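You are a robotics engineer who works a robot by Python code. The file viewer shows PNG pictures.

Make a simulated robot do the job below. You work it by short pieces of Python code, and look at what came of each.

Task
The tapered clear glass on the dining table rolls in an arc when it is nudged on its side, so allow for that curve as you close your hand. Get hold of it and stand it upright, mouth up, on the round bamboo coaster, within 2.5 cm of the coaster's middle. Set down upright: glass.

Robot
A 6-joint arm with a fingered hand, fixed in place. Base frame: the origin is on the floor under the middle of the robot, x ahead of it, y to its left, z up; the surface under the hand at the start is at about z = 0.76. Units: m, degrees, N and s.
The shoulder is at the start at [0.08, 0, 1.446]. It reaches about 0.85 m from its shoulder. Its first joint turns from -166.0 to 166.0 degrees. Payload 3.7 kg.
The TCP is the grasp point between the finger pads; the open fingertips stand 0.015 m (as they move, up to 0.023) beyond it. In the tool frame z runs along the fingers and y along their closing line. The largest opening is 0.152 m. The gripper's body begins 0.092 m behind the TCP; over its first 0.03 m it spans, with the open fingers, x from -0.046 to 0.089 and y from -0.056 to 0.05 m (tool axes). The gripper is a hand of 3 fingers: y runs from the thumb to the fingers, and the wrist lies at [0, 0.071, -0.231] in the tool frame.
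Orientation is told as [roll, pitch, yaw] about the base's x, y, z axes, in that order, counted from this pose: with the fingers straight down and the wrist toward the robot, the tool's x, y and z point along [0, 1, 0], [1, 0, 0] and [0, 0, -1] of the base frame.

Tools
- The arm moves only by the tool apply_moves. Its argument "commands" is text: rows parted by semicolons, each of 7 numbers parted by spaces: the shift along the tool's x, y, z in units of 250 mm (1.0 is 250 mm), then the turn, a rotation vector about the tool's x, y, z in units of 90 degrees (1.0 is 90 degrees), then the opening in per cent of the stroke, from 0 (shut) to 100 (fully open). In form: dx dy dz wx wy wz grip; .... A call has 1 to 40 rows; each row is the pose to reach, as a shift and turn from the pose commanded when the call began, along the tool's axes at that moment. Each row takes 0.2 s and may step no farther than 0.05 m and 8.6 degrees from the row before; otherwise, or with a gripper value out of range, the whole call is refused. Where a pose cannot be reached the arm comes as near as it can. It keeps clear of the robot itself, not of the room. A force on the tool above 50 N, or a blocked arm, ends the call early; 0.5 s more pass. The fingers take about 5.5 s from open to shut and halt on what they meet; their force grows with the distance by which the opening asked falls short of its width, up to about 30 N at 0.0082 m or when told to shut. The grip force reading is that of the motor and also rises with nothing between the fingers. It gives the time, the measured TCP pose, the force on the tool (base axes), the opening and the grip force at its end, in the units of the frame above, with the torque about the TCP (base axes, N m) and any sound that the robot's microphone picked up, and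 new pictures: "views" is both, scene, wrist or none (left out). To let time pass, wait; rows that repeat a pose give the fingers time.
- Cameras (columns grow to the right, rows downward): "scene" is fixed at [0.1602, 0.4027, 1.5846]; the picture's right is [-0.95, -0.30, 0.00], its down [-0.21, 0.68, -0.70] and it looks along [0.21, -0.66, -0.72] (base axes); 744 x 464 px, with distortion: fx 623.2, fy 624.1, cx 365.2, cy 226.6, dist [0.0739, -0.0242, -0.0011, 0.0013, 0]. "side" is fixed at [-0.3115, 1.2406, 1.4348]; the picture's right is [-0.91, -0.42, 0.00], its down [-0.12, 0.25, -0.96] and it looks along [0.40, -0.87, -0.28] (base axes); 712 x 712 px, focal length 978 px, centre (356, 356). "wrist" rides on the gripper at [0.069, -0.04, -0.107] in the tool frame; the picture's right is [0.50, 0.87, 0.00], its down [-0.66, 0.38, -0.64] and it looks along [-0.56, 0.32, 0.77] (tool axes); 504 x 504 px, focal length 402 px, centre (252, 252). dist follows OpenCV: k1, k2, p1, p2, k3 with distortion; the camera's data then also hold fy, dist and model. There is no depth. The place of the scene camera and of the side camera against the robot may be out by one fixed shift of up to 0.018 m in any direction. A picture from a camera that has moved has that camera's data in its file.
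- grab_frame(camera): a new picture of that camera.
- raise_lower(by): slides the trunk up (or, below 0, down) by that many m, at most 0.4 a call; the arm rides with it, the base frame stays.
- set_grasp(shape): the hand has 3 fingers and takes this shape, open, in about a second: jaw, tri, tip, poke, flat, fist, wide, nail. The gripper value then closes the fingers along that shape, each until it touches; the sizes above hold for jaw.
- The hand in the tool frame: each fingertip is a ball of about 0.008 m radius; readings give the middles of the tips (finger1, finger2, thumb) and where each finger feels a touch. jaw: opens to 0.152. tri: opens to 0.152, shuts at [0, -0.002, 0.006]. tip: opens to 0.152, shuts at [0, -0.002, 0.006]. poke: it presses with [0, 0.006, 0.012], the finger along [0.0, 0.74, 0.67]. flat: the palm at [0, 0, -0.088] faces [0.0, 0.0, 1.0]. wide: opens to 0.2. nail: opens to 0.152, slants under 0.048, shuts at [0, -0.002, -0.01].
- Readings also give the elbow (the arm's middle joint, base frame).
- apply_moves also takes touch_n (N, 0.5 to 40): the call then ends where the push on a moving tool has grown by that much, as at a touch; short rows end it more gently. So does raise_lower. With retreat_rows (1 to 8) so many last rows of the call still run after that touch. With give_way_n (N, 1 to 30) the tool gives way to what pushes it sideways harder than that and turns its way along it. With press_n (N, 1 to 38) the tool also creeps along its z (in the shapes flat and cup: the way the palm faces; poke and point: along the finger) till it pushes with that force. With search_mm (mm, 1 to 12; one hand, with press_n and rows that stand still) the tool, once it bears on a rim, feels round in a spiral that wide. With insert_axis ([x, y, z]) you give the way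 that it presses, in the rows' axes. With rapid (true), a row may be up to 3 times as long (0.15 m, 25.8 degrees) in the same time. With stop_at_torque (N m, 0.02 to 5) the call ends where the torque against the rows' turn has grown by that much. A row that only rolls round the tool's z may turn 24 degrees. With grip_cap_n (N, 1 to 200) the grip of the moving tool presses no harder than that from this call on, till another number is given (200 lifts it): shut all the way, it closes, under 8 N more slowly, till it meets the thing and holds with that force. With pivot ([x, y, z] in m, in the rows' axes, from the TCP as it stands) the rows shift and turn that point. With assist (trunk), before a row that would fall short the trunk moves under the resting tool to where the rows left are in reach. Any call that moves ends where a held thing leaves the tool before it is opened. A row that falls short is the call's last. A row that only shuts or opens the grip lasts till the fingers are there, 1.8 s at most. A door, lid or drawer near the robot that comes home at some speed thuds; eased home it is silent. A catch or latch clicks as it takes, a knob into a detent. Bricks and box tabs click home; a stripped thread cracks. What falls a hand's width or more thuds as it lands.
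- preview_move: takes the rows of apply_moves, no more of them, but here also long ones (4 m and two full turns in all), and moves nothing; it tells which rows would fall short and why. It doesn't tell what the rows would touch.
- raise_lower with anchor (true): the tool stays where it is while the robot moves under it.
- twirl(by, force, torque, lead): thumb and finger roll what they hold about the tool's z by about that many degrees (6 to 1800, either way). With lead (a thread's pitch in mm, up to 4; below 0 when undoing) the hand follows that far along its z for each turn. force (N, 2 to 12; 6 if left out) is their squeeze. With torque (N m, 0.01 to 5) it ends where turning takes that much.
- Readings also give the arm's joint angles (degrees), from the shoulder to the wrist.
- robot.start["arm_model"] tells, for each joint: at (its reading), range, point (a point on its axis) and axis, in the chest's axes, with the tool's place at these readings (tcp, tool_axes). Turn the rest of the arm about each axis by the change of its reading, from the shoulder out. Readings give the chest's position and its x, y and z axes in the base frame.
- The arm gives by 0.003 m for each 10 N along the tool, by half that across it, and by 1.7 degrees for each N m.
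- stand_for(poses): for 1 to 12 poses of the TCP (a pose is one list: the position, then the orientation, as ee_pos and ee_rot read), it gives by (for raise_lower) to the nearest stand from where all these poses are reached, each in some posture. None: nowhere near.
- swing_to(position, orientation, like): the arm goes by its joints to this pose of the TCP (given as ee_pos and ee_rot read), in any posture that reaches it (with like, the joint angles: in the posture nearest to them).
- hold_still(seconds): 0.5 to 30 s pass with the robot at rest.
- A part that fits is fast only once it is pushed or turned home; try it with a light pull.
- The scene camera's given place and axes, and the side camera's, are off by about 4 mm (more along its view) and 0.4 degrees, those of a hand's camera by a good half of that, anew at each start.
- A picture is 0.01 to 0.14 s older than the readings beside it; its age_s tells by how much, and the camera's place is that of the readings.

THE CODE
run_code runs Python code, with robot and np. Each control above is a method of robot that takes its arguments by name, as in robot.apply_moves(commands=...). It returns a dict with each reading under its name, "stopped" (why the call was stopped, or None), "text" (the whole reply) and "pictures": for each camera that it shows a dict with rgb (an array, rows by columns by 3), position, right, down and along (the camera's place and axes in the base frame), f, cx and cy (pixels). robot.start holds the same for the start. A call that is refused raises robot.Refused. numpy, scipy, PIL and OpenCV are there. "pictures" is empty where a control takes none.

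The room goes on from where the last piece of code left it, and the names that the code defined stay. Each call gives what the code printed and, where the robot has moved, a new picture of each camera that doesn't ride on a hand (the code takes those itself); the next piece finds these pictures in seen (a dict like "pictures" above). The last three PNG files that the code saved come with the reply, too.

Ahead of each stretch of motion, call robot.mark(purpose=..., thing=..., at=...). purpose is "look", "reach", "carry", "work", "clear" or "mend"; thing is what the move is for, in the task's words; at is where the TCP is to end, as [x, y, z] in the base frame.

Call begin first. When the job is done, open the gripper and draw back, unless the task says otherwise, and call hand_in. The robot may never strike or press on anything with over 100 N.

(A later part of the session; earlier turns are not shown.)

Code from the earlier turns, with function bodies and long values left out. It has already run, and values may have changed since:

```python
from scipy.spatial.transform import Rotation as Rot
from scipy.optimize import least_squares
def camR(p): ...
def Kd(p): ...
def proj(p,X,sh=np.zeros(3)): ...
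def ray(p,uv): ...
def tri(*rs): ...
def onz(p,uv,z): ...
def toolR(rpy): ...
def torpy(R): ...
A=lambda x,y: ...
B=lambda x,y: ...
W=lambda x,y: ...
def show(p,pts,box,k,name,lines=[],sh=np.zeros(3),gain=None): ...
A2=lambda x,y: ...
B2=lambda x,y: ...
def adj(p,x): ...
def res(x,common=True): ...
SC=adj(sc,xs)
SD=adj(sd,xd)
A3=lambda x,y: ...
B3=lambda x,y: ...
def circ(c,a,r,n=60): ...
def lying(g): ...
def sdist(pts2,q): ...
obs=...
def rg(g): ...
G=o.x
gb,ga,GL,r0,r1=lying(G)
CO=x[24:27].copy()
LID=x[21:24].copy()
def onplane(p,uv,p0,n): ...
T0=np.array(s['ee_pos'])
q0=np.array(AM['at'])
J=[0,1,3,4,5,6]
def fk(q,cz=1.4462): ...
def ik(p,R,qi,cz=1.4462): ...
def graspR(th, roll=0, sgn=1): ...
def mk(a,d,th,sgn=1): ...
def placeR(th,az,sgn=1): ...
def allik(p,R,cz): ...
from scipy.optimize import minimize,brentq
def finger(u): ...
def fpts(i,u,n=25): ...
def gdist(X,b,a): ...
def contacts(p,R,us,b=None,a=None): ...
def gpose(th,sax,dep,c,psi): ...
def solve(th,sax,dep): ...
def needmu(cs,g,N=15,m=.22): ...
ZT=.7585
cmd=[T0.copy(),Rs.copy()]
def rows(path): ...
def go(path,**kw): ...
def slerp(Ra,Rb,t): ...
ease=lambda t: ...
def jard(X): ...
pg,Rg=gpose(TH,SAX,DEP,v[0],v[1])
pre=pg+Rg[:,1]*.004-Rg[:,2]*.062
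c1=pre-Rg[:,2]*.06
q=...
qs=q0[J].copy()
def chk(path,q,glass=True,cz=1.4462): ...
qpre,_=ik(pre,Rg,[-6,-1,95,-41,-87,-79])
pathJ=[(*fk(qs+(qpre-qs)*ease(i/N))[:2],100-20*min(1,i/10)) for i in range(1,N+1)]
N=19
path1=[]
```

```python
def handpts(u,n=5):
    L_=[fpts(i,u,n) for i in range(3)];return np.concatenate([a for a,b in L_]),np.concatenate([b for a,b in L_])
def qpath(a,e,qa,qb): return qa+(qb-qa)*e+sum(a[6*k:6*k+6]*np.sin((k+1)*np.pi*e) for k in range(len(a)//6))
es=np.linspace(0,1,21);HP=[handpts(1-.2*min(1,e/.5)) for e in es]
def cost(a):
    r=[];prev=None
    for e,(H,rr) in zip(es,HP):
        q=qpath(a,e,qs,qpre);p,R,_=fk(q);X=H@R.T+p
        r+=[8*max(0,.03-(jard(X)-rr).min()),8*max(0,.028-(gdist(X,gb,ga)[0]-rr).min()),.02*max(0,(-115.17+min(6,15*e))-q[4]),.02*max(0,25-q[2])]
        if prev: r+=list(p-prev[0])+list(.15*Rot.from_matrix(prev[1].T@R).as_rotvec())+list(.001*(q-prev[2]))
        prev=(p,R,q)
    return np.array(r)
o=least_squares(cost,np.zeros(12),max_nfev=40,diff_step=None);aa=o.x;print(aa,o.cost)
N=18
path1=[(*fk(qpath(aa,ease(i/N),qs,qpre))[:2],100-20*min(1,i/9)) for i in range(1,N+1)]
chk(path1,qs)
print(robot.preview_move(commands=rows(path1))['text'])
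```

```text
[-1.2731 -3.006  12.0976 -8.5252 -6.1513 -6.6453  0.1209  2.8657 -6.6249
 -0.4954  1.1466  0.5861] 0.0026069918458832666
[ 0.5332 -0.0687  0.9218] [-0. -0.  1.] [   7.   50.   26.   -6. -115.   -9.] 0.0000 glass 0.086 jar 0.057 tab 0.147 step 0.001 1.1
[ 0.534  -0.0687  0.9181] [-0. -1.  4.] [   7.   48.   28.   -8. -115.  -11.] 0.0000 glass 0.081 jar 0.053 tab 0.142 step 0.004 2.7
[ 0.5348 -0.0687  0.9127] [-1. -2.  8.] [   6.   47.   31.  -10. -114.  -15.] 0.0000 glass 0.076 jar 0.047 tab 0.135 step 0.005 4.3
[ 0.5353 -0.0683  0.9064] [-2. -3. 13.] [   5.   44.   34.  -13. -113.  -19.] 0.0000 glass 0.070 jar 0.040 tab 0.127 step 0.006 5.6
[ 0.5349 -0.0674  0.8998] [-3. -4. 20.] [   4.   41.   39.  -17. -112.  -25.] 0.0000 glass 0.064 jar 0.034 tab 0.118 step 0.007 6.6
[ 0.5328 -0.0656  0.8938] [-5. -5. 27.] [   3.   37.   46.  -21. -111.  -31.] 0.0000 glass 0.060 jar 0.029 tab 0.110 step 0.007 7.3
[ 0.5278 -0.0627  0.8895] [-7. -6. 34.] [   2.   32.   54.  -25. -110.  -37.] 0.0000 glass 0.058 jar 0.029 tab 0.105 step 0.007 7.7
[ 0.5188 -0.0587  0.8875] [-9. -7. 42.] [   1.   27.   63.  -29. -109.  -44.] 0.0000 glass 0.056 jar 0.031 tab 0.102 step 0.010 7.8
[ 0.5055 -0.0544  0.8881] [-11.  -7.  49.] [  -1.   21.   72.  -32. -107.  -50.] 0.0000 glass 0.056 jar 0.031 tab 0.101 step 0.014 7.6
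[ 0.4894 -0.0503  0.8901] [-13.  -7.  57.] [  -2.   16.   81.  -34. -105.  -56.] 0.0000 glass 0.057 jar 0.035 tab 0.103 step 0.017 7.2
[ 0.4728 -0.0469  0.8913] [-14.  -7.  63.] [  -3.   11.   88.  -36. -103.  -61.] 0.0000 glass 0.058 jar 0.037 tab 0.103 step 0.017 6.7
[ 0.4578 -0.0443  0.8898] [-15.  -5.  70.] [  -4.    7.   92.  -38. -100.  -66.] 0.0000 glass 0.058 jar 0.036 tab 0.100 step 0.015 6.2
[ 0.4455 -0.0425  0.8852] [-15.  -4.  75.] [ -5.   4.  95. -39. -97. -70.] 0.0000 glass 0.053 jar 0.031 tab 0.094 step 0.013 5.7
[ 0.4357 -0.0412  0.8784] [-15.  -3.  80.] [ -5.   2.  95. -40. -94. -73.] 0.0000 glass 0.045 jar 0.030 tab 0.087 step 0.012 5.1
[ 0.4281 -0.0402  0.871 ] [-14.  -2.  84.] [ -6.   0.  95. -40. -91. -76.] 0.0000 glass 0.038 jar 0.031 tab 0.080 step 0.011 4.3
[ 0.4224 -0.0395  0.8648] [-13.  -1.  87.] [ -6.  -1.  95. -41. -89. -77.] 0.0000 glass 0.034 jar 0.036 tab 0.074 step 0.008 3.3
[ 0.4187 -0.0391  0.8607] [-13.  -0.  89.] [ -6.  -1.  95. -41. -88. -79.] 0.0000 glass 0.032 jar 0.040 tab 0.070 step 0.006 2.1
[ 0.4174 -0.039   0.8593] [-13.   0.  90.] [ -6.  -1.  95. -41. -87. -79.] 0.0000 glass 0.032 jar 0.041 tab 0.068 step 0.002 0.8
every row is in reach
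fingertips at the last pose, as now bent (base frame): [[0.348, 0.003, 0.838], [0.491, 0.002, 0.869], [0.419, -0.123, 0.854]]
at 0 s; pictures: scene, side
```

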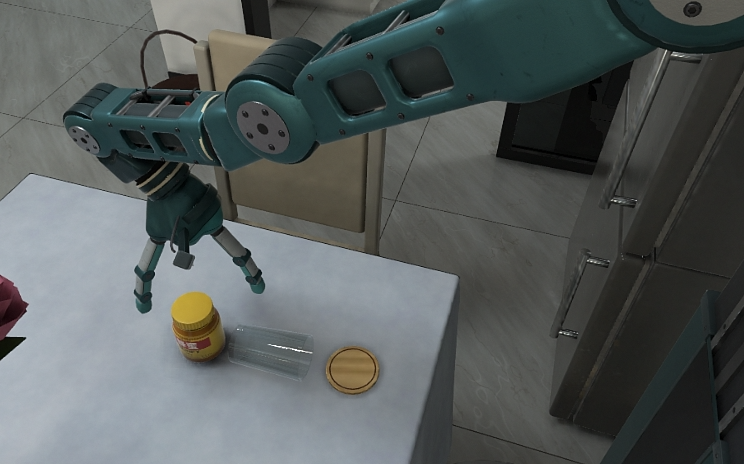

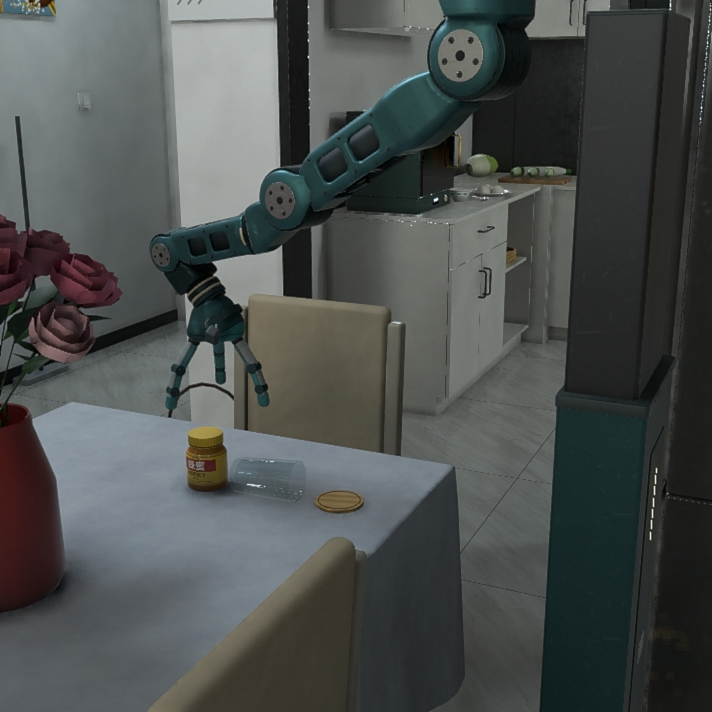

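```python
def ppose(az,R_g,p_g,b,a,h=0):
    at=R_g.T@a;bt=R_g.T@(b-p_g)
    d=np.array([0,0,1.])-at*at[2];d/=np.linalg.norm(d)
    D=np.array([np.cos(np.radians(az)),np.sin(np.radians(az)),0]);U=np.array([0,0,1.])
    R=np.array([U,D,np.cross(U,D)]).T@np.array([at,d,np.cross(at,d)])
    return CO+[0,0,h]-R@bt,R
for az in(270,280,290):
    pp_,Rp_=ppose(az,Rg,pg,gb,ga)
    L_=path1+[(pg,Rg,60),(pg+[-.01,0,.06],Rg,50)]+[((pg+[-.01,0,.06])*(1-t)+(pp_+[0,0,.04])*t,slerp(Rg,Rp_,t),50) for t in np.linspace(.125,1,8)]+[(pp_-[0,0,.005],Rp_,50),(pp_+[0,0,.02]-Rp_[:,2]*.1,Rp_,80)]
    print(az,pp_,torpy(Rp_),np.degrees(Rot.from_matrix(Rg.T@Rp_).magnitude()),robot.preview_move(commands=rows(L_))['text'])
    q=qpre
    for p,R,g in L_[18:]:
        q,e=ik(p,R,q);ps=fk(q)[2];print('  ',np.round(q),'%.3f'%e,'elbow',ps[2],'wrist',ps[4])
```

```text
270 [ 0.3048 -0.0679  0.8266] [ 75.       2.1433 179.4258] 117.12030102856338 every row is in reach
fingertips at the last pose, as now bent (base frame): [[0.26, 0.004, 0.94], [0.266, 0.042, 0.799], [0.389, 0.022, 0.874]]
   [ -5.   3.  76. -43. -76. -70.] 0.000 elbow [0.1318 0.0048 1.1071] wrist [0.3812 0.0282 1.0237]
   [ -6.  -1.  94. -41. -87. -80.] 0.000 elbow [0.1092 0.0028 1.1044] wrist [0.3712 0.0282 1.0837]
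   [-10.   1.  91. -48. -89. -88.] 0.000 elbow [0.1175 0.0066 1.1053] wrist [0.3761 0.0521 1.0779]
   [-15.   2.  87. -54. -90. -96.] 0.000 elbow [0.1231 0.0112 1.106 ] wrist [0.3755 0.077  1.0655]
   [ -19.    2.   82.  -60.  -91. -103.] 0.000 elbow [0.1255 0.016  1.1066] wrist [0.3684 0.1011 1.0475]
   [ -24.    2.   77.  -66.  -91. -110.] 0.000 elbow [0.125  0.0202 1.1067] wrist [0.3543 0.1226 1.0251]
   [ -29.    2.   72.  -71.  -90. -116.] 0.000 elbow [0.1218 0.0231 1.1065] wrist [0.3331 0.1399 0.9997]
   [ -34.    1.   66.  -74.  -89. -122.] 0.000 elbow [0.1161 0.0243 1.1059] wrist [0.3054 0.1518 0.9732]
   [ -39.    0.   61.  -77.  -89. -127.] 0.000 elbow [0.1082 0.0231 1.1051] wrist [0.272  0.1571 0.9472]
   [ -45.   -1.   56.  -79.  -88. -133.] 0.000 elbow [0.0984 0.0187 1.1041] wrist [0.2341 0.1555 0.9236]
   [ -45.   15.   13.  -81.  -83. -107.] 0.001 elbow [0.1669 0.0876 1.1261] wrist [0.2338 0.1551 0.8798]
   [ -59.   14.   36.  -71.  -97. -126.] 0.000 elbow [0.1406 0.0993 1.1235] wrist [0.2341 0.2521 0.9295]
280 [ 0.3035 -0.0703  0.8266] [  75.        2.1433 -170.5742] 123.14197943530745 would fall short: row 28 (row 28: joint 5 at its end (1 is at the shoulder); short by 0.013 m and 275.0 degrees; another posture of the arm reaches the last pose; with assist the robot looks for a place from which the rows are in reach)
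fingertips at the last pose, as now bent (base frame): [[0.247, -0.008, 0.94], [0.246, 0.031, 0.799], [0.371, 0.032, 0.874]]
   [ -5.   3.  76. -43. -76. -70.] 0.000 elbow [0.1318 0.0048 1.1071] wrist [0.3812 0.0282 1.0237]
   [ -6.  -1.  94. -41. -87. -80.] 0.000 elbow [0.1092 0.0028 1.1044] wrist [0.3712 0.0282 1.0837]
   [-10.  -0.  91. -49. -88. -88.] 0.000 elbow [0.1138 0.0063 1.1049] wrist [0.3719 0.0541 1.0762]
   [-16.   0.  88. -56. -89. -96.] 0.000 elbow [0.1152 0.0099 1.1051] wrist [0.3661 0.0801 1.0623]
   [ -21.    0.   84.  -63.  -88. -103.] 0.000 elbow [0.1134 0.0128 1.105 ] wrist [0.3533 0.104  1.0429]
   [ -26.   -1.   79.  -68.  -88. -109.] 0.000 elbow [0.1087 0.0141 1.1046] wrist [0.3331 0.1241 1.0197]
   [ -31.   -2.   75.  -74.  -87. -116.] 0.000 elbow [0.1014 0.0131 1.1041] wrist [0.3062 0.1384 0.9942]
   [ -37.   -3.   70.  -78.  -86. -121.] 0.000 elbow [0.0921 0.0092 1.1035] wrist [0.2732 0.1459 0.9685]
   [ -43.   -5.   66.  -81.  -84. -127.] 0.000 elbow [0.0816 0.0016 1.1031] wrist [0.2356 0.1456 0.9443]
   [ -50.   -8.   63.  -82.  -84. -134.] 0.000 elbow [ 0.0709 -0.0108  1.1034] wrist [0.195  0.1375 0.9236]
   [ -50.    2.   36.  -84.  -82. -117.] 0.000 elbow [0.109  0.0348 1.1061] wrist [0.195  0.1375 0.8786]
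   [ -67.    4.   51.  -72.  -97. -131.] 0.000 elbow [0.1025 0.0535 1.1081] wrist [0.1783 0.2326 0.9295]
290 [ 0.3026 -0.0728  0.8266] [  75.        2.1433 -160.5742] 129.45641223420435 would fall short: row 27 (row 27: joint 5 at its end (1 is at the shoulder); short by 0.013 m and 273.0 degrees; another posture of the arm reaches the last pose; with assist the robot looks for a place from which the rows are in reach)
fingertips at the last pose, as now bent (base frame): [[0.236, -0.021, 0.94], [0.229, 0.017, 0.799], [0.351, 0.04, 0.874]]
   [ -5.   3.  76. -43. -76. -70.] 0.000 elbow [0.1318 0.0048 1.1071] wrist [0.3812 0.0282 1.0237]
   [ -6.  -1.  94. -41. -87. -80.] 0.000 elbow [0.1092 0.0028 1.1044] wrist [0.3712 0.0282 1.0837]
   [-11.  -1.  92. -50. -87. -88.] 0.000 elbow [0.1099 0.0058 1.1045] wrist [0.3674 0.0559 1.0745]
   [-17.  -1.  89. -58. -87. -95.] 0.000 elbow [0.1072 0.0081 1.1043] wrist [0.3564 0.0825 1.0588]
   [ -22.   -2.   85.  -65.  -86. -102.] 0.000 elbow [0.1011 0.0087 1.1039] wrist [0.3377 0.1056 1.038 ]
   [ -28.   -3.   81.  -71.  -84. -108.] 0.000 elbow [0.0925 0.0067 1.1034] wrist [0.3118 0.1232 1.0138]
   [ -34.   -5.   77.  -77.  -83. -114.] 0.000 elbow [0.0819 0.0013 1.1031] wrist [0.2794 0.1335 0.9882]
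   [ -40.   -8.   74.  -81.  -81. -120.] 0.000 elbow [ 0.0703 -0.0081  1.1034] wrist [0.2421 0.1354 0.9633]
   [ -47.  -11.   70.  -84.  -80. -126.] 0.000 elbow [ 0.0589 -0.0222  1.1045] wrist [0.2015 0.1284 0.9412]
   [ -55.  -15.   68.  -85.  -79. -133.] 0.000 elbow [ 0.0501 -0.0421  1.107 ] wrist [0.1597 0.1129 0.9236]
   [ -55.   -6.   45.  -88.  -78. -119.] 0.000 elbow [ 0.0795 -0.0005  1.1031] wrist [0.1597 0.1129 0.8786]
   [ -77.   -4.   61.  -72.  -98. -132.] 0.000 elbow [0.0822 0.01   1.1033] wrist [0.1267 0.2037 0.9295]
at 0 s; pictures: scene, side
```

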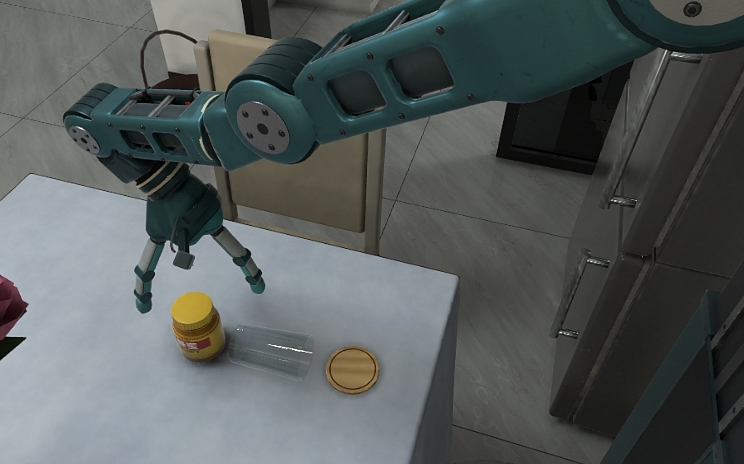

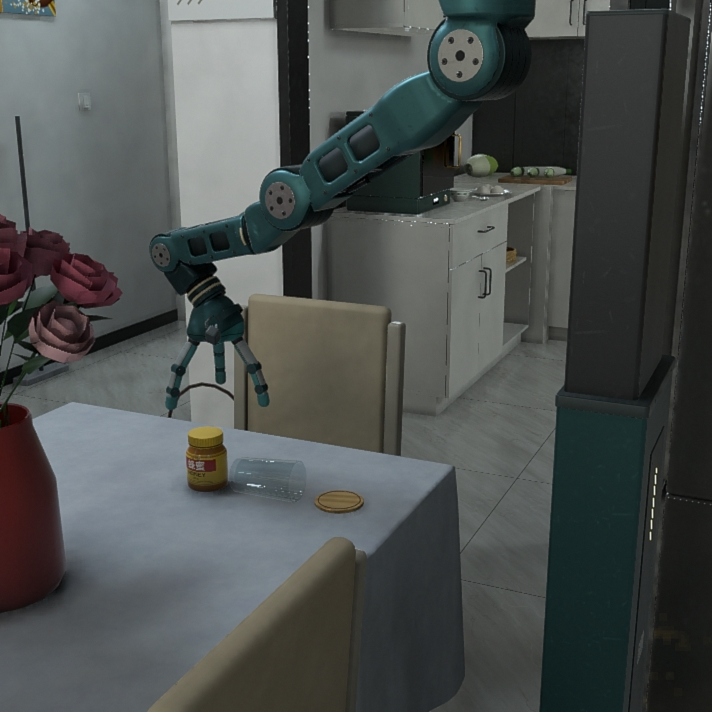

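```python
robot.mark(purpose='reach',thing='glass',at=[float(k) for k in pg])
r=go(path1,views='wrist')
r1_=r
w1=robot.grab_frame(camera='wrist')['pictures']['wrist']
ls=[circ(gb,ga,r0),circ(gb+ga*GL,ga,r1),circ(LID,[0,0,1],.0285)]
show(w1,[],(0,0,504,504),2,'w0.png',ls)
show(w1,[],(0,0,504,340),3,'w1.png',gain=2.5)
```

```text
t: 4.0
ee_pos: [0.4187, -0.0387, 0.8588]
ee_rot: [-12.4, 0.3, 89.7]
ft_force: [-0.7, 0.2, 0.0]
moment: [0.02, 0.01, 0.0]
width: 0.1185
grasp_force: 0.0
shape: jaw
fingertips: [[0.0592, 0.0344, 0.0059], [-0.0584, 0.0337, 0.0065], [0.0006, -0.0684, 0.0065]]
joint angles: [-6.6, -1.3, 0.0, 94.6, -41.5, -87.4, -78.8]
elbow: [0.1054, 0.0012, 1.1051]
joints allow a turn about the tool's z of: [50.0, -70.0]
trunk travel left (down, up): [-0.806, 0.034]
chest position: [-0.0002, -0.0005, 1.4462]
chest axes: [[1.0, 0.0, 0.0], [0.0, 1.0, 0.0], [0.0, 0.0, 1.0]]
aim [ 0.4174 -0.039   0.8593] [-12.5102   0.0932  89.7456]
at 4 s; pictures: scene, side, w0.png, w1.png
```

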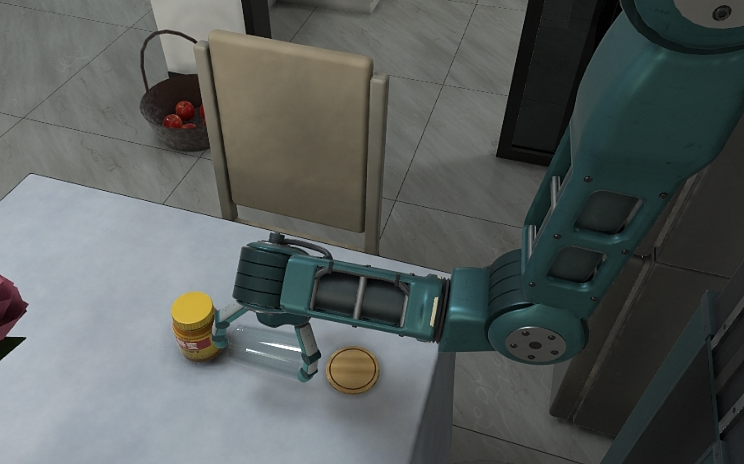

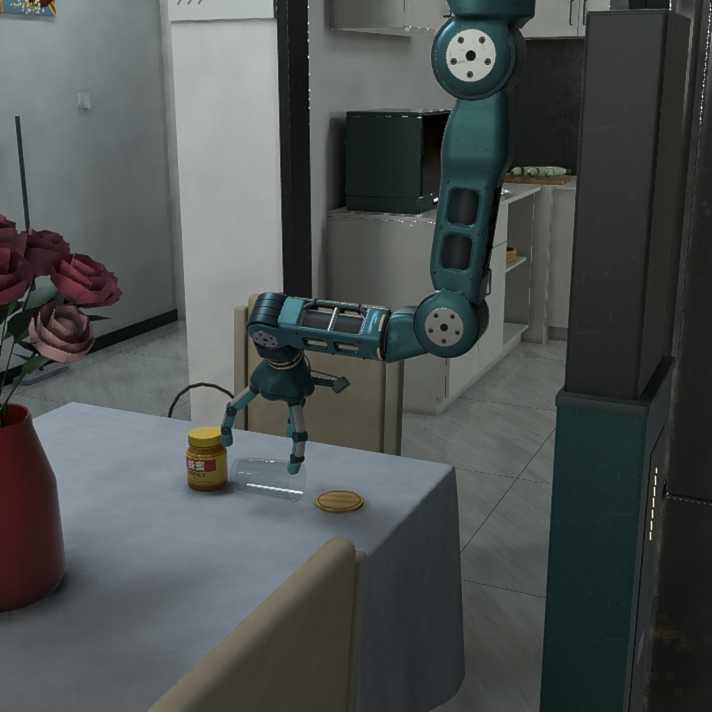

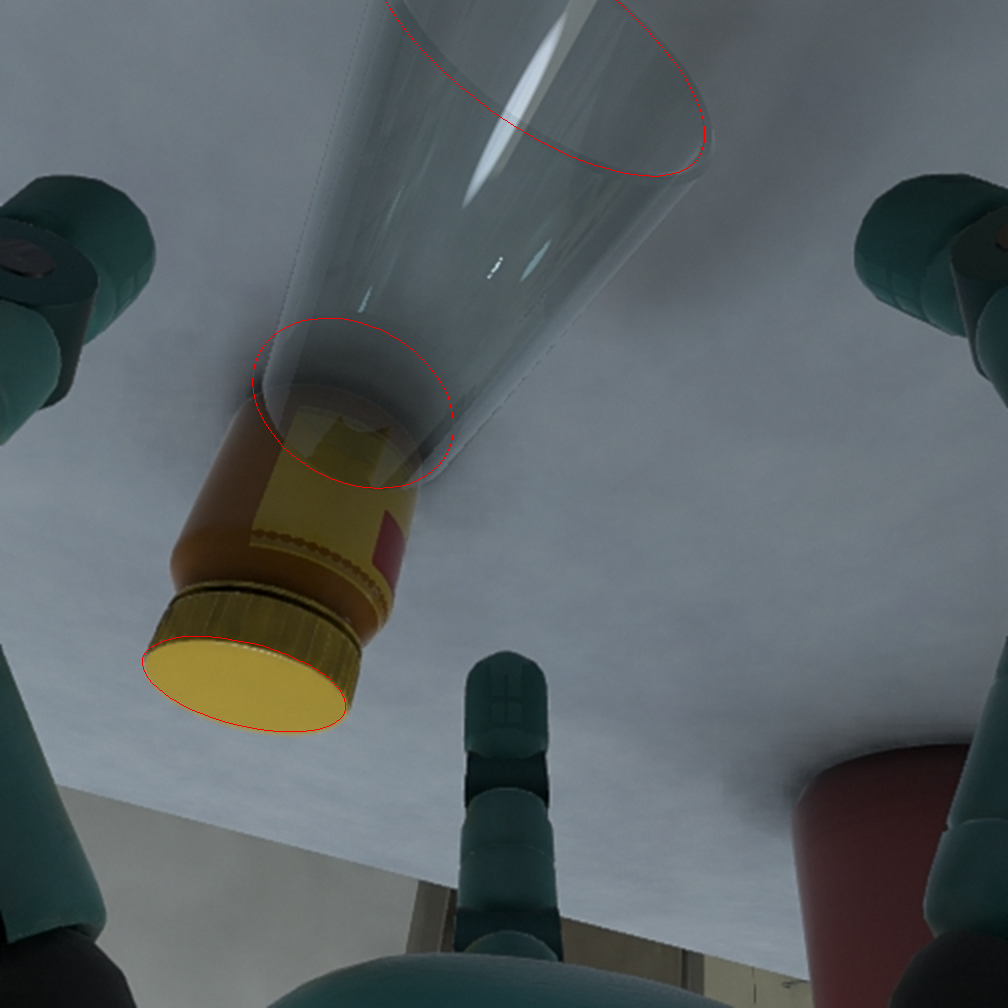

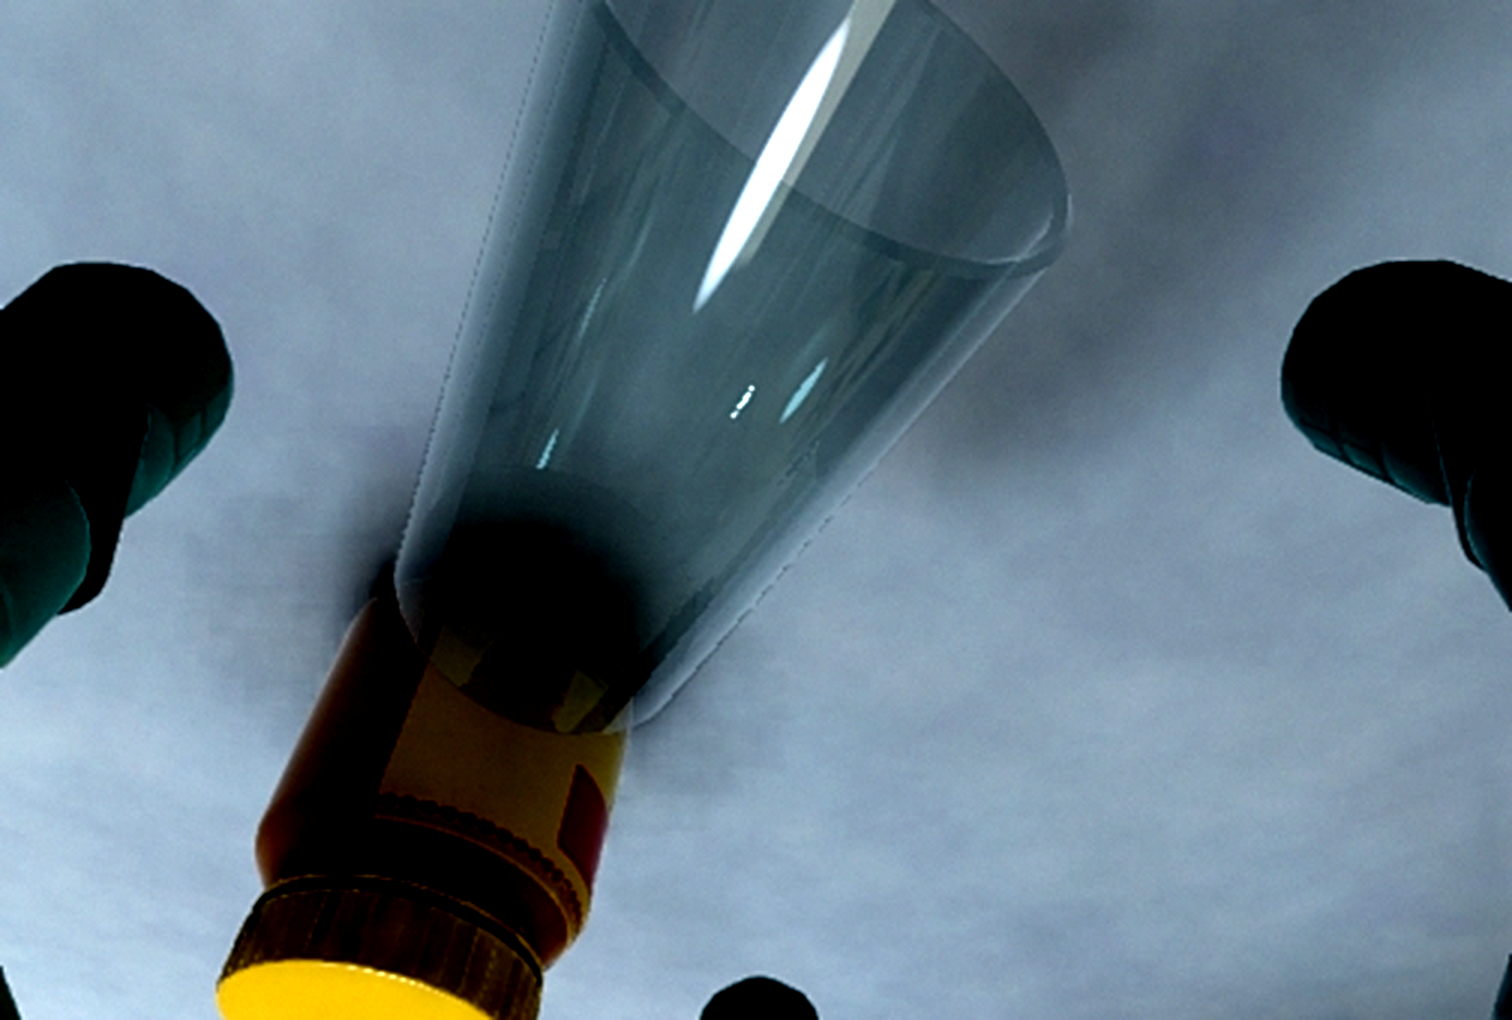

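```python
W3=lambda x,y:(x/3-.5,y/3-.5)
S1=seen
obs2=obs+[(w1,[W3(*p) for p in [(551,5),(500,185),(450,365),(400,550),(396,590),(420,650),(480,708),(560,733),(640,725),(720,646),(835,517),(950,378),(1050,262),(1073,205),(1050,125),(1000,58),(940,5)]],[W3(*p) for p in [(595,15),(650,92),(850,243),(930,273),(990,280)]])]
def rg2(g):
    b,a,L,r0,r1=lying(g[:7]); c0,c1=circ(b,a,r0),circ(b+a*L,a,r1); r=[]
    for (c,o,m),wt,sh in zip(obs2,(1.5,1.5,1,1),(g[7:10],g[10:13],g[13:16],np.zeros(3))):
        r.append(wt*sdist(proj(c,np.r_[c0,c1],sh),o))
        if m: r.append(wt*sdist(proj(c,c1,sh),m))
    r.append(g[7:]/.0015)
    return np.concatenate(r)
o=least_squares(rg2,np.r_[G,np.zeros(9)],x_scale=.01); G2=o.x[:7];print(o.x,np.degrees(G2[2]),np.abs(o.fun).max())
gb,ga,GL,r0,r1=lying(G2);print(gb,ga,gb+ga*GL)
T1=np.array(r1_['ee_pos']);R1=toolR(r1_['ee_rot'])
SD1=dict(SD,rgb=S1['side']['rgb']);SC1=dict(SC,rgb=S1['scene']['rgb'])
fl=[fpts(i,.79)[0]@R1.T+T1 for i in range(3)]
tp=np.array(r1_['fingertips'])@R1.T+T1
show(SD1,tp,(200,350,360,510),7,'b.png',fl)
show(SC1,tp,(190,280,340,400),8,'a.png',fl)
show(w1,tp,(0,0,504,504),2,'w0.png',[circ(gb,ga,r0),circ(gb+ga*GL,ga,r1)]+[f[10:] for f in fl])
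```

```text
[ 0.4908 -0.0515  3.1769  0.1096  0.0287  0.0341  0.7599 -0.      0.001
 -0.0005  0.0006  0.0003 -0.     -0.0012  0.0018 -0.0007] 182.02081289899732 2.1205157985986904
[ 0.4908 -0.0515  0.7885] [-0.9982 -0.0352  0.049 ] [ 0.3815 -0.0554  0.7939]
at 4 s; pictures: b.png, a.png, w0.png
```

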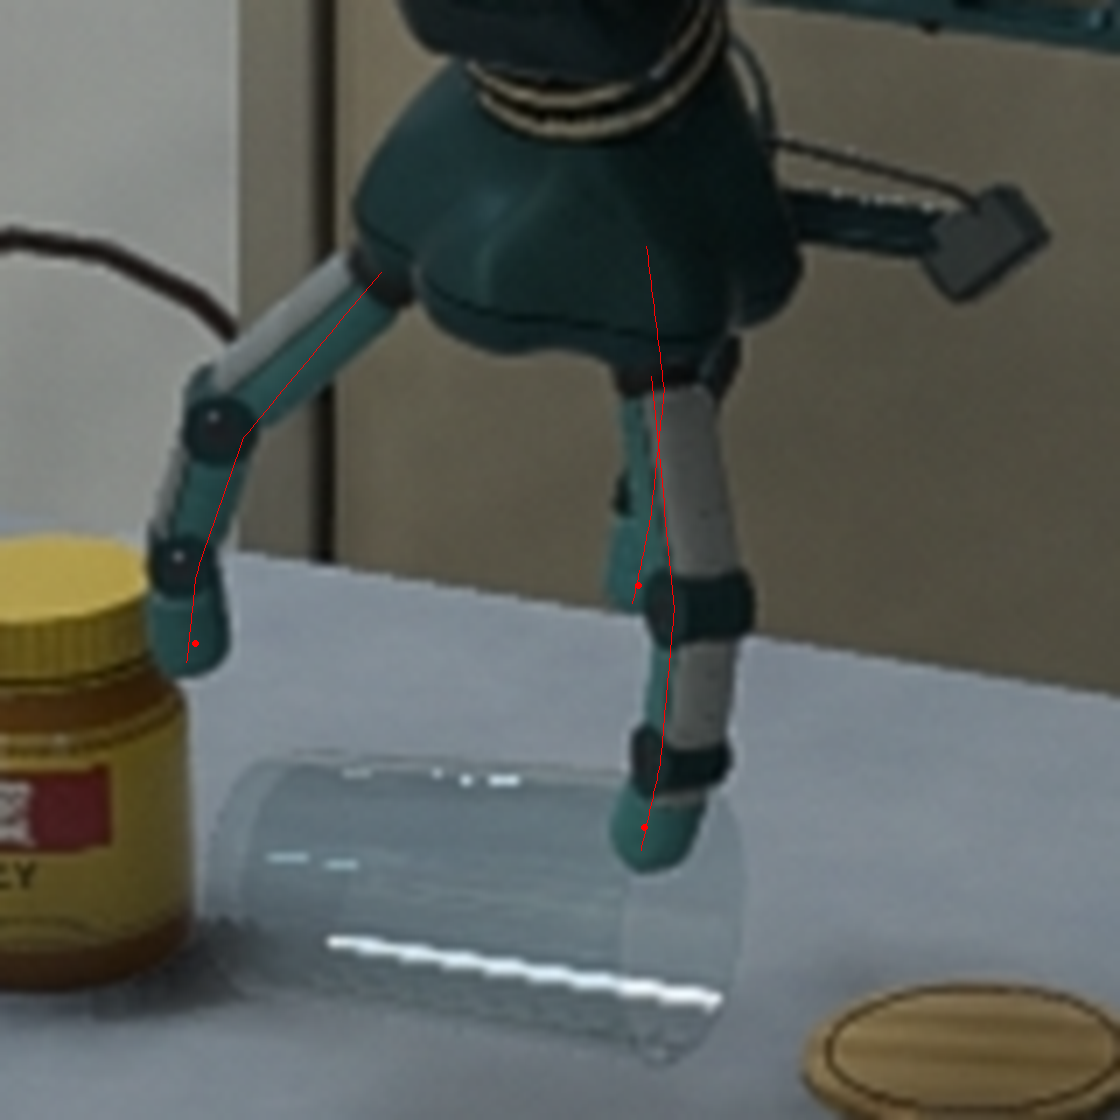

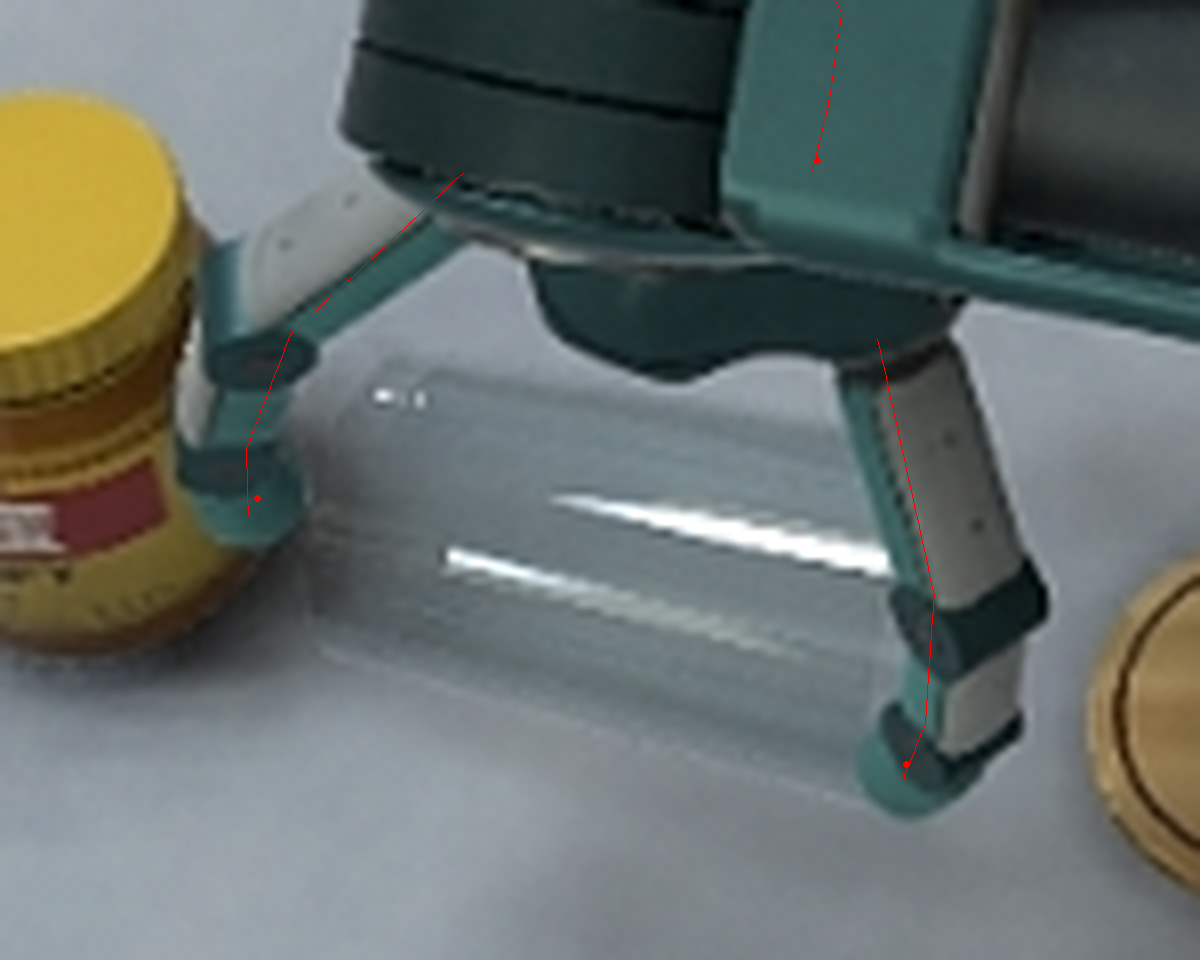

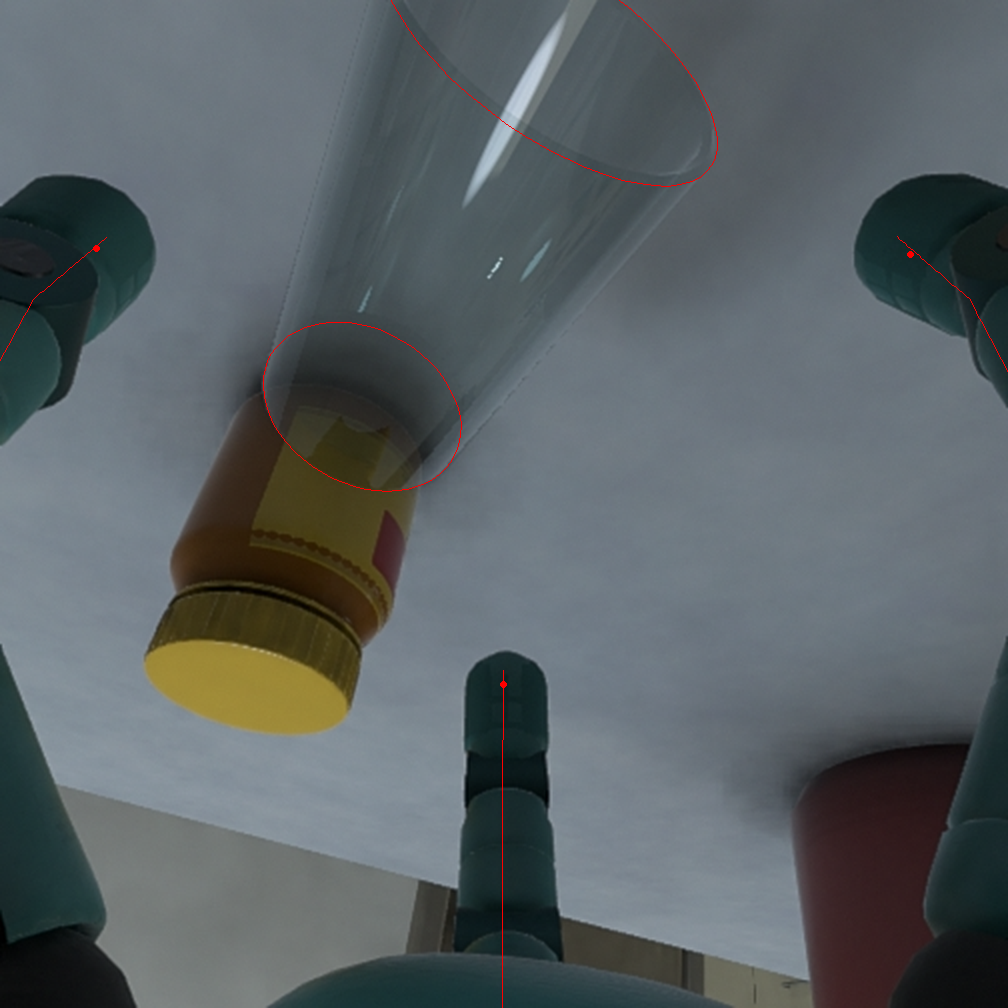

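```python
from functools import lru_cache
LN=np.array([.051,.036,.0222]);PV=np.array([.040,-.091])
def finger(u):
    tip=np.array([.008+.076*u,.0062]);d=tip-PV
    def ch(f):
        a=-np.array([0,f,1.62*f]);return a,np.array([LN@np.sin(a),LN@np.cos(a)])
    f=brentq(lambda f:np.linalg.norm(ch(f)[1])-np.linalg.norm(d),0,1.5);a,e=ch(f)
    a=a+np.arctan2(*d)-np.arctan2(*e)
    return np.r_[[PV],PV+np.cumsum(LN[:,None]*np.c_[np.sin(a),np.cos(a)],0)]
print(finger(.79),finger(.57))
fl=[fpts(i,.79)[0]@R1.T+T1 for i in range(3)]
show(SD1,tp,(200,350,360,510),7,'b.png',fl)
show(SC1,tp,(190,280,340,400),8,'a.png',fl)
ZT=.7598
def gpose(th,sax,dep,c,psi):
    R=graspR(th); d=graspR(0)[:,2]
    R=Rot.from_rotvec(d*psi).as_matrix()@R
    return gb+ga*sax+d*dep-R[:,1]*c-R[:,2]*.0062,R
for th in(12,15,18,21):
  for sax in (.057,.06):
    for dep in(0,.003,.006,.009):
        v=solve(th,sax,dep);p,R=gpose(th,sax,dep,v[0],v[1]);cs=contacts(p,R,[v[2]]*3)
        clr=min(min(k[4] for k in contacts(p,R,[u]*3)) for u in(v[2],.7,.79))-ZT
        if clr<0.002: continue
        X,rr=fpts(1,v[2]);D=(X@R.T+p)-gb;low=(D@ga-rr);rad=np.linalg.norm(np.cross(D,ga),axis=1)
        print(th,sax,dep,'c %.4f psi %.1f u %.2f'%(v[0],np.degrees(v[1]),v[2]),'s',np.array([k[3] for k in cs]),'clr %.4f low %.4f at r %.3f tip %.4f'%(clr,low.min(),rad[low.argmin()],low[-1]),'mu %.2f %.2f'%(needmu(cs,np.array([0,0,-1.])),needmu(cs,-ga)))
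```

```text
[[ 0.04   -0.091 ]
 [ 0.0716 -0.051 ]
 [ 0.0744 -0.0151]
 [ 0.068   0.0062]] [[ 0.04   -0.091 ]
 [ 0.0678 -0.0483]
 [ 0.0632 -0.0125]
 [ 0.0513  0.0062]]
12 0.057 0 c -0.0124 psi 2.9 u 0.58 s [0.0996 0.0113 0.0594] clr 0.0138 low -0.0049 at r 0.051 tip 0.0027 mu 0.36 0.27
12 0.057 0.003 c -0.0124 psi 2.0 u 0.58 s [0.1019 0.012  0.0588] clr 0.0108 low -0.0041 at r 0.050 tip 0.0034 mu 0.26 0.26
12 0.057 0.006 c -0.0124 psi 1.2 u 0.58 s [0.1044 0.0128 0.0582] clr 0.0078 low -0.0033 at r 0.049 tip 0.0042 mu 0.25 0.30
12 0.057 0.009 c -0.0125 psi 0.6 u 0.57 s [0.1073 0.0137 0.0578] clr 0.0049 low -0.0025 at r 0.048 tip 0.0051 mu 0.26 0.32
12 0.06 0 c -0.0124 psi 2.9 u 0.58 s [0.1028 0.0141 0.0624] clr 0.0139 low -0.0020 at r 0.052 tip 0.0055 mu 0.37 0.27
12 0.06 0.003 c -0.0125 psi 2.0 u 0.58 s [0.105  0.0148 0.0618] clr 0.0110 low -0.0012 at r 0.050 tip 0.0062 mu 0.27 0.26
12 0.06 0.006 c -0.0125 psi 1.2 u 0.58 s [0.1076 0.0156 0.0613] clr 0.0080 low -0.0005 at r 0.049 tip 0.0070 mu 0.26 0.30
12 0.06 0.009 c -0.0125 psi 0.7 u 0.57 s [0.1096 0.0165 0.0608] clr 0.0050 low 0.0003 at r 0.048 tip 0.0079 mu 0.28 0.33
15 0.057 0 c -0.0120 psi 2.9 u 0.58 s [0.0988 0.0122 0.0594] clr 0.0107 low -0.0030 at r 0.052 tip 0.0036 mu 0.43 0.34
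15 0.057 0.003 c -0.0121 psi 1.8 u 0.58 s [0.1025 0.0129 0.0587] clr 0.0078 low -0.0021 at r 0.051 tip 0.0043 mu 0.31 0.29
15 0.057 0.006 c -0.0122 psi 1.0 u 0.57 s [0.1059 0.0138 0.0581] clr 0.0048 low -0.0013 at r 0.050 tip 0.0052 mu 0.28 0.32
15 0.06 0 c -0.0120 psi 2.9 u 0.58 s [0.1019 0.015  0.0625] clr 0.0109 low -0.0001 at r 0.053 tip 0.0064 mu 0.44 0.34
15 0.06 0.003 c -0.0121 psi 1.8 u 0.58 s [0.1056 0.0158 0.0617] clr 0.0079 low 0.0007 at r 0.052 tip 0.0072 mu 0.32 0.29
15 0.06 0.006 c -0.0122 psi 1.0 u 0.57 s [0.1091 0.0166 0.0611] clr 0.0050 low 0.0016 at r 0.051 tip 0.0080 mu 0.29 0.32
15 0.06 0.009 c -0.0123 psi 0.2 u 0.57 s [0.1096 0.0175 0.0605] clr 0.0020 low 0.0025 at r 0.049 tip 0.0089 mu 0.33 0.37
18 0.057 0 c -0.0115 psi 3.0 u 0.57 s [0.099  0.0132 0.0595] clr 0.0077 low -0.0010 at r 0.053 tip 0.0046 mu 0.48 0.39
18 0.057 0.003 c -0.0116 psi 1.7 u 0.57 s [0.1037 0.014  0.0586] clr 0.0048 low -0.0001 at r 0.053 tip 0.0054 mu 0.35 0.32
18 0.06 0 c -0.0116 psi 3.0 u 0.57 s [0.1021 0.016  0.0625] clr 0.0079 low 0.0019 at r 0.054 tip 0.0074 mu 0.49 0.39
18 0.06 0.003 c -0.0117 psi 1.8 u 0.57 s [0.1068 0.0169 0.0616] clr 0.0049 low 0.0028 at r 0.053 tip 0.0083 mu 0.36 0.32
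21 0.057 0 c -0.0110 psi 3.1 u 0.56 s [0.0991 0.0144 0.0596] clr 0.0048 low 0.0011 at r 0.054 tip 0.0058 mu 0.53 0.44
21 0.06 0 c -0.0110 psi 3.1 u 0.57 s [0.1023 0.0172 0.0626] clr 0.0049 low 0.0040 at r 0.055 tip 0.0086 mu 0.54 0.44
at 4 s; pictures: b.png, a.png
```

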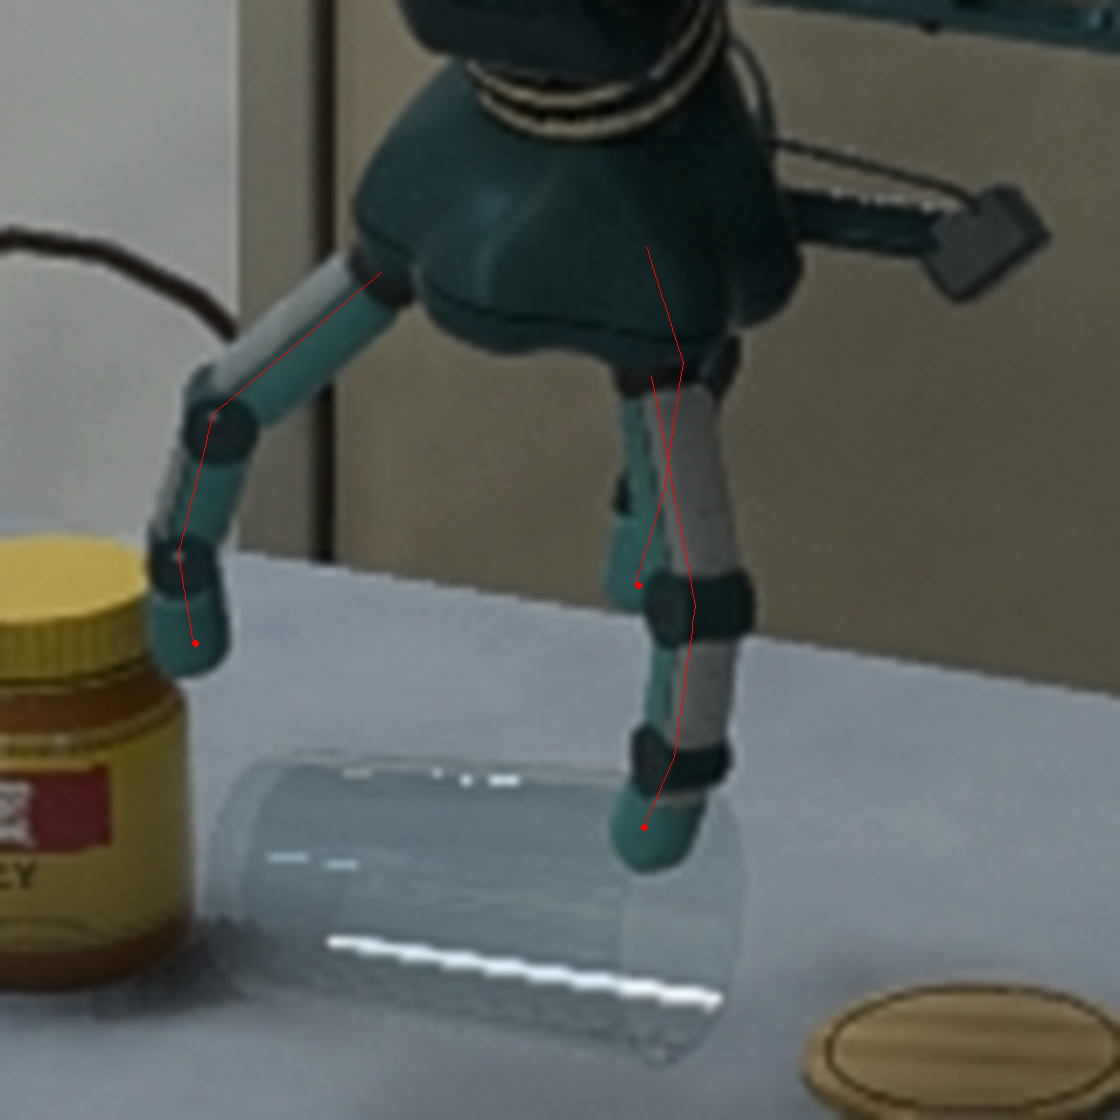

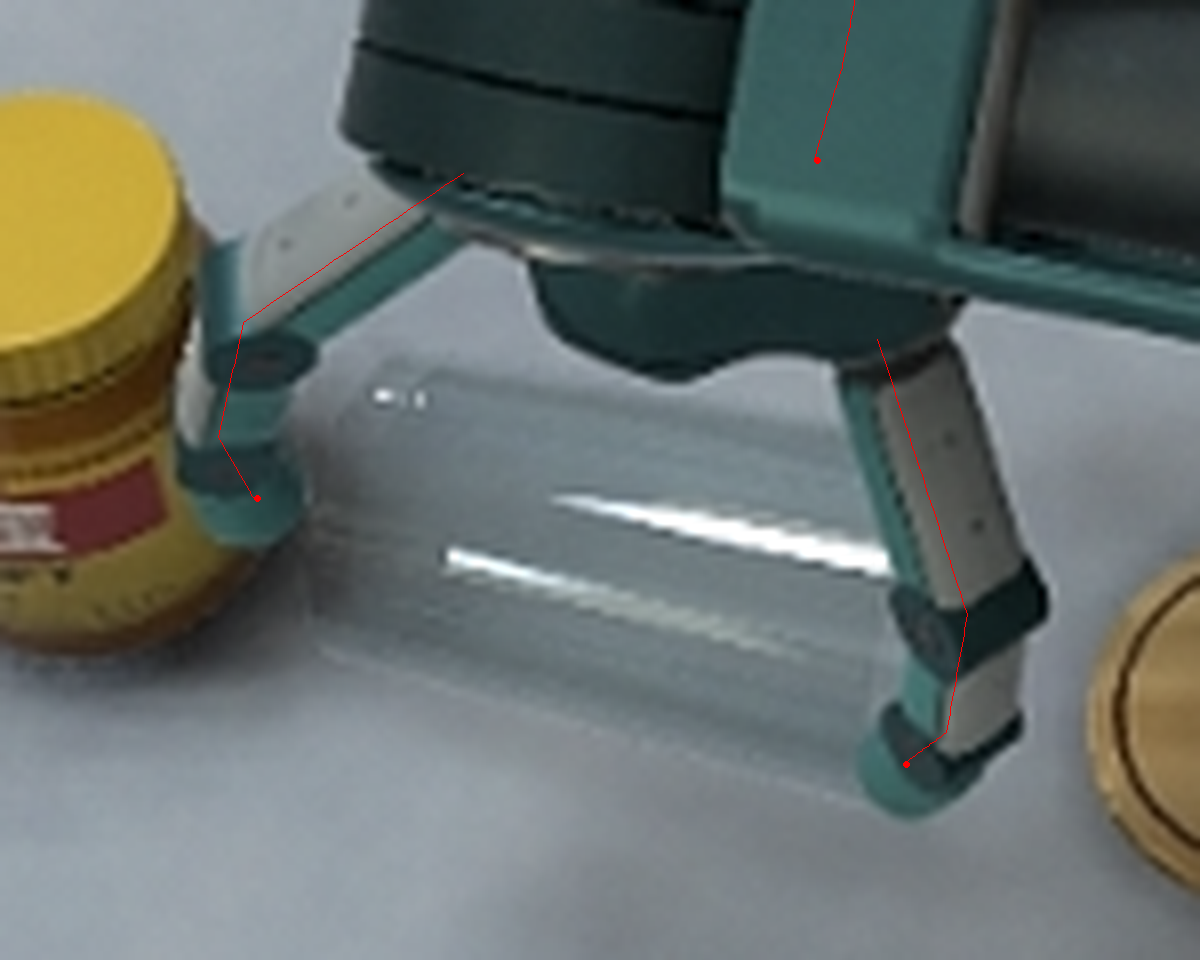

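```python
TH,SAX,DEP=16,.0605,.0035
v=solve(TH,SAX,DEP);pg,Rg=gpose(TH,SAX,DEP,v[0],v[1]);print(v,pg,torpy(Rg));uc=v[2]
cmd[0]=cmd[0]+np.array([.0007,0,0])
N=10;path2=[];pa,Ra=cmd
for i in range(1,N+1):
    t=ease(i/N);g=80 if i<=4 else 80-2*(i-4)
    end=pg+Rg[:,1]*(g/100-.01-uc)*.076/4
    path2.append((pa+(end-pa)*t,slerp(Ra,Rg,ease(i/6)),g))
chk(path2,qpre)
gaps=np.array([[k[0] for k in contacts(p,R,[g/100-.01]*3)] for p,R,g in path2]);print(gaps)
assert gaps.min()>.003
robot.mark(purpose='reach',thing='glass',at=[float(k) for k in pg])
r2_=go(path2)
w2=robot.grab_frame(camera='wrist')['pictures']['wrist']
show(w2,[],(0,0,504,504),2,'w0.png',[circ(gb,ga,r0),circ(gb+ga*GL,ga,r1)])
def fixed():
    return dict(SC,rgb=robot.grab_frame(camera='scene')['pictures']['scene']['rgb']),dict(SD,rgb=robot.grab_frame(camera='side')['pictures']['side']['rgb'])
a_,b_=fixed()
show(a_,[],(160,280,400,420),6,'a.png');show(b_,[],(170,390,380,530),7,'b.png')
```

```text
[-0.012   0.0287  0.5761] [ 0.4288 -0.0417  0.794 ] [-13.1929   0.0806  90.3772]
[ 0.4184 -0.0389  0.8574] [-13.   0.  90.] [ -6.  -1.  94. -41. -87. -79.] 0.0000 glass 0.031 jar 0.042 tab 0.070 step 0.002 0.1
[ 0.4192 -0.0388  0.8525] [-13.   0.  90.] [ -6.  -1.  93. -41. -86. -78.] 0.0000 glass 0.028 jar 0.041 tab 0.065 step 0.005 0.2
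[ 0.4204 -0.0387  0.8452] [-13.   0.  90.] [ -6.  -1.  91. -41. -84. -77.] 0.0000 glass 0.023 jar 0.040 tab 0.058 step 0.007 0.2
[ 0.4219 -0.0385  0.8363] [-13.   0.  90.] [ -6.  -1.  89. -42. -83. -76.] 0.0000 glass 0.019 jar 0.039 tab 0.049 step 0.009 0.2
[ 0.4234 -0.0385  0.8266] [-13.   0.  90.] [ -6.  -0.  86. -42. -81. -74.] 0.0000 glass 0.014 jar 0.039 tab 0.039 step 0.010 0.2
[ 0.425  -0.0386  0.817 ] [-13.   0.  90.] [ -6.   0.  83. -42. -79. -73.] 0.0000 glass 0.010 jar 0.038 tab 0.030 step 0.010 0.1
[ 0.4264 -0.0388  0.8081] [-13.   0.  90.] [ -6.   1.  80. -42. -77. -71.] 0.0000 glass 0.008 jar 0.037 tab 0.021 step 0.009 0.0
[ 0.4276 -0.0391  0.8008] [-13.   0.  90.] [ -6.   2.  78. -43. -76. -70.] 0.0000 glass 0.007 jar 0.036 tab 0.014 step 0.007 0.0
[ 0.4284 -0.0395  0.7958] [-13.   0.  90.] [ -6.   2.  76. -43. -75. -69.] 0.0000 glass 0.007 jar 0.035 tab 0.010 step 0.005 0.0
[ 0.4287 -0.0399  0.794 ] [-13.   0.  90.] [ -6.   2.  76. -43. -75. -69.] 0.0000 glass 0.006 jar 0.035 tab 0.008 step 0.002 0.0
[[0.0304 0.0507 0.0388]
 [0.0271 0.0468 0.0352]
 [0.0228 0.0413 0.0302]
 [0.0183 0.0349 0.0247]
 [0.0132 0.0274 0.0184]
 [0.0093 0.0204 0.0132]
 [0.0071 0.0145 0.0095]
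 [0.0064 0.0103 0.0074]
 [0.0062 0.0074 0.0063]
 [0.0054 0.0057 0.0053]]
t: 6.1
ee_pos: [0.4283, -0.0405, 0.7935]
ee_rot: [-12.8, 0.2, 90.6]
ft_force: [0.6, 0.0, 0.4]
moment: [-0.03, 0.02, 0.01]
width: 0.1012
grasp_force: 0.1
shape: jaw
fingertips: [[0.0525, 0.0298, 0.0065], [-0.0521, 0.0302, 0.0064], [0.0002, -0.06, 0.0066]]
joint angles: [-5.8, 2.2, 0.0, 76.1, -42.9, -74.9, -69.6]
elbow: [0.1297, 0.0043, 1.1066]
joints allow a turn about the tool's z of: [260.0, -70.0]
trunk travel left (down, up): [-0.806, 0.034]
chest position: [-0.0003, -0.0005, 1.4462]
chest axes: [[1.0, 0.0, 0.0001], [0.0, 1.0, 0.0], [-0.0001, 0.0, 1.0]]
aim [ 0.4287 -0.0399  0.794 ] [-13.1929   0.0806  90.3772]
at 6 s; pictures: scene, side, w0.png, a.png, b.png
```

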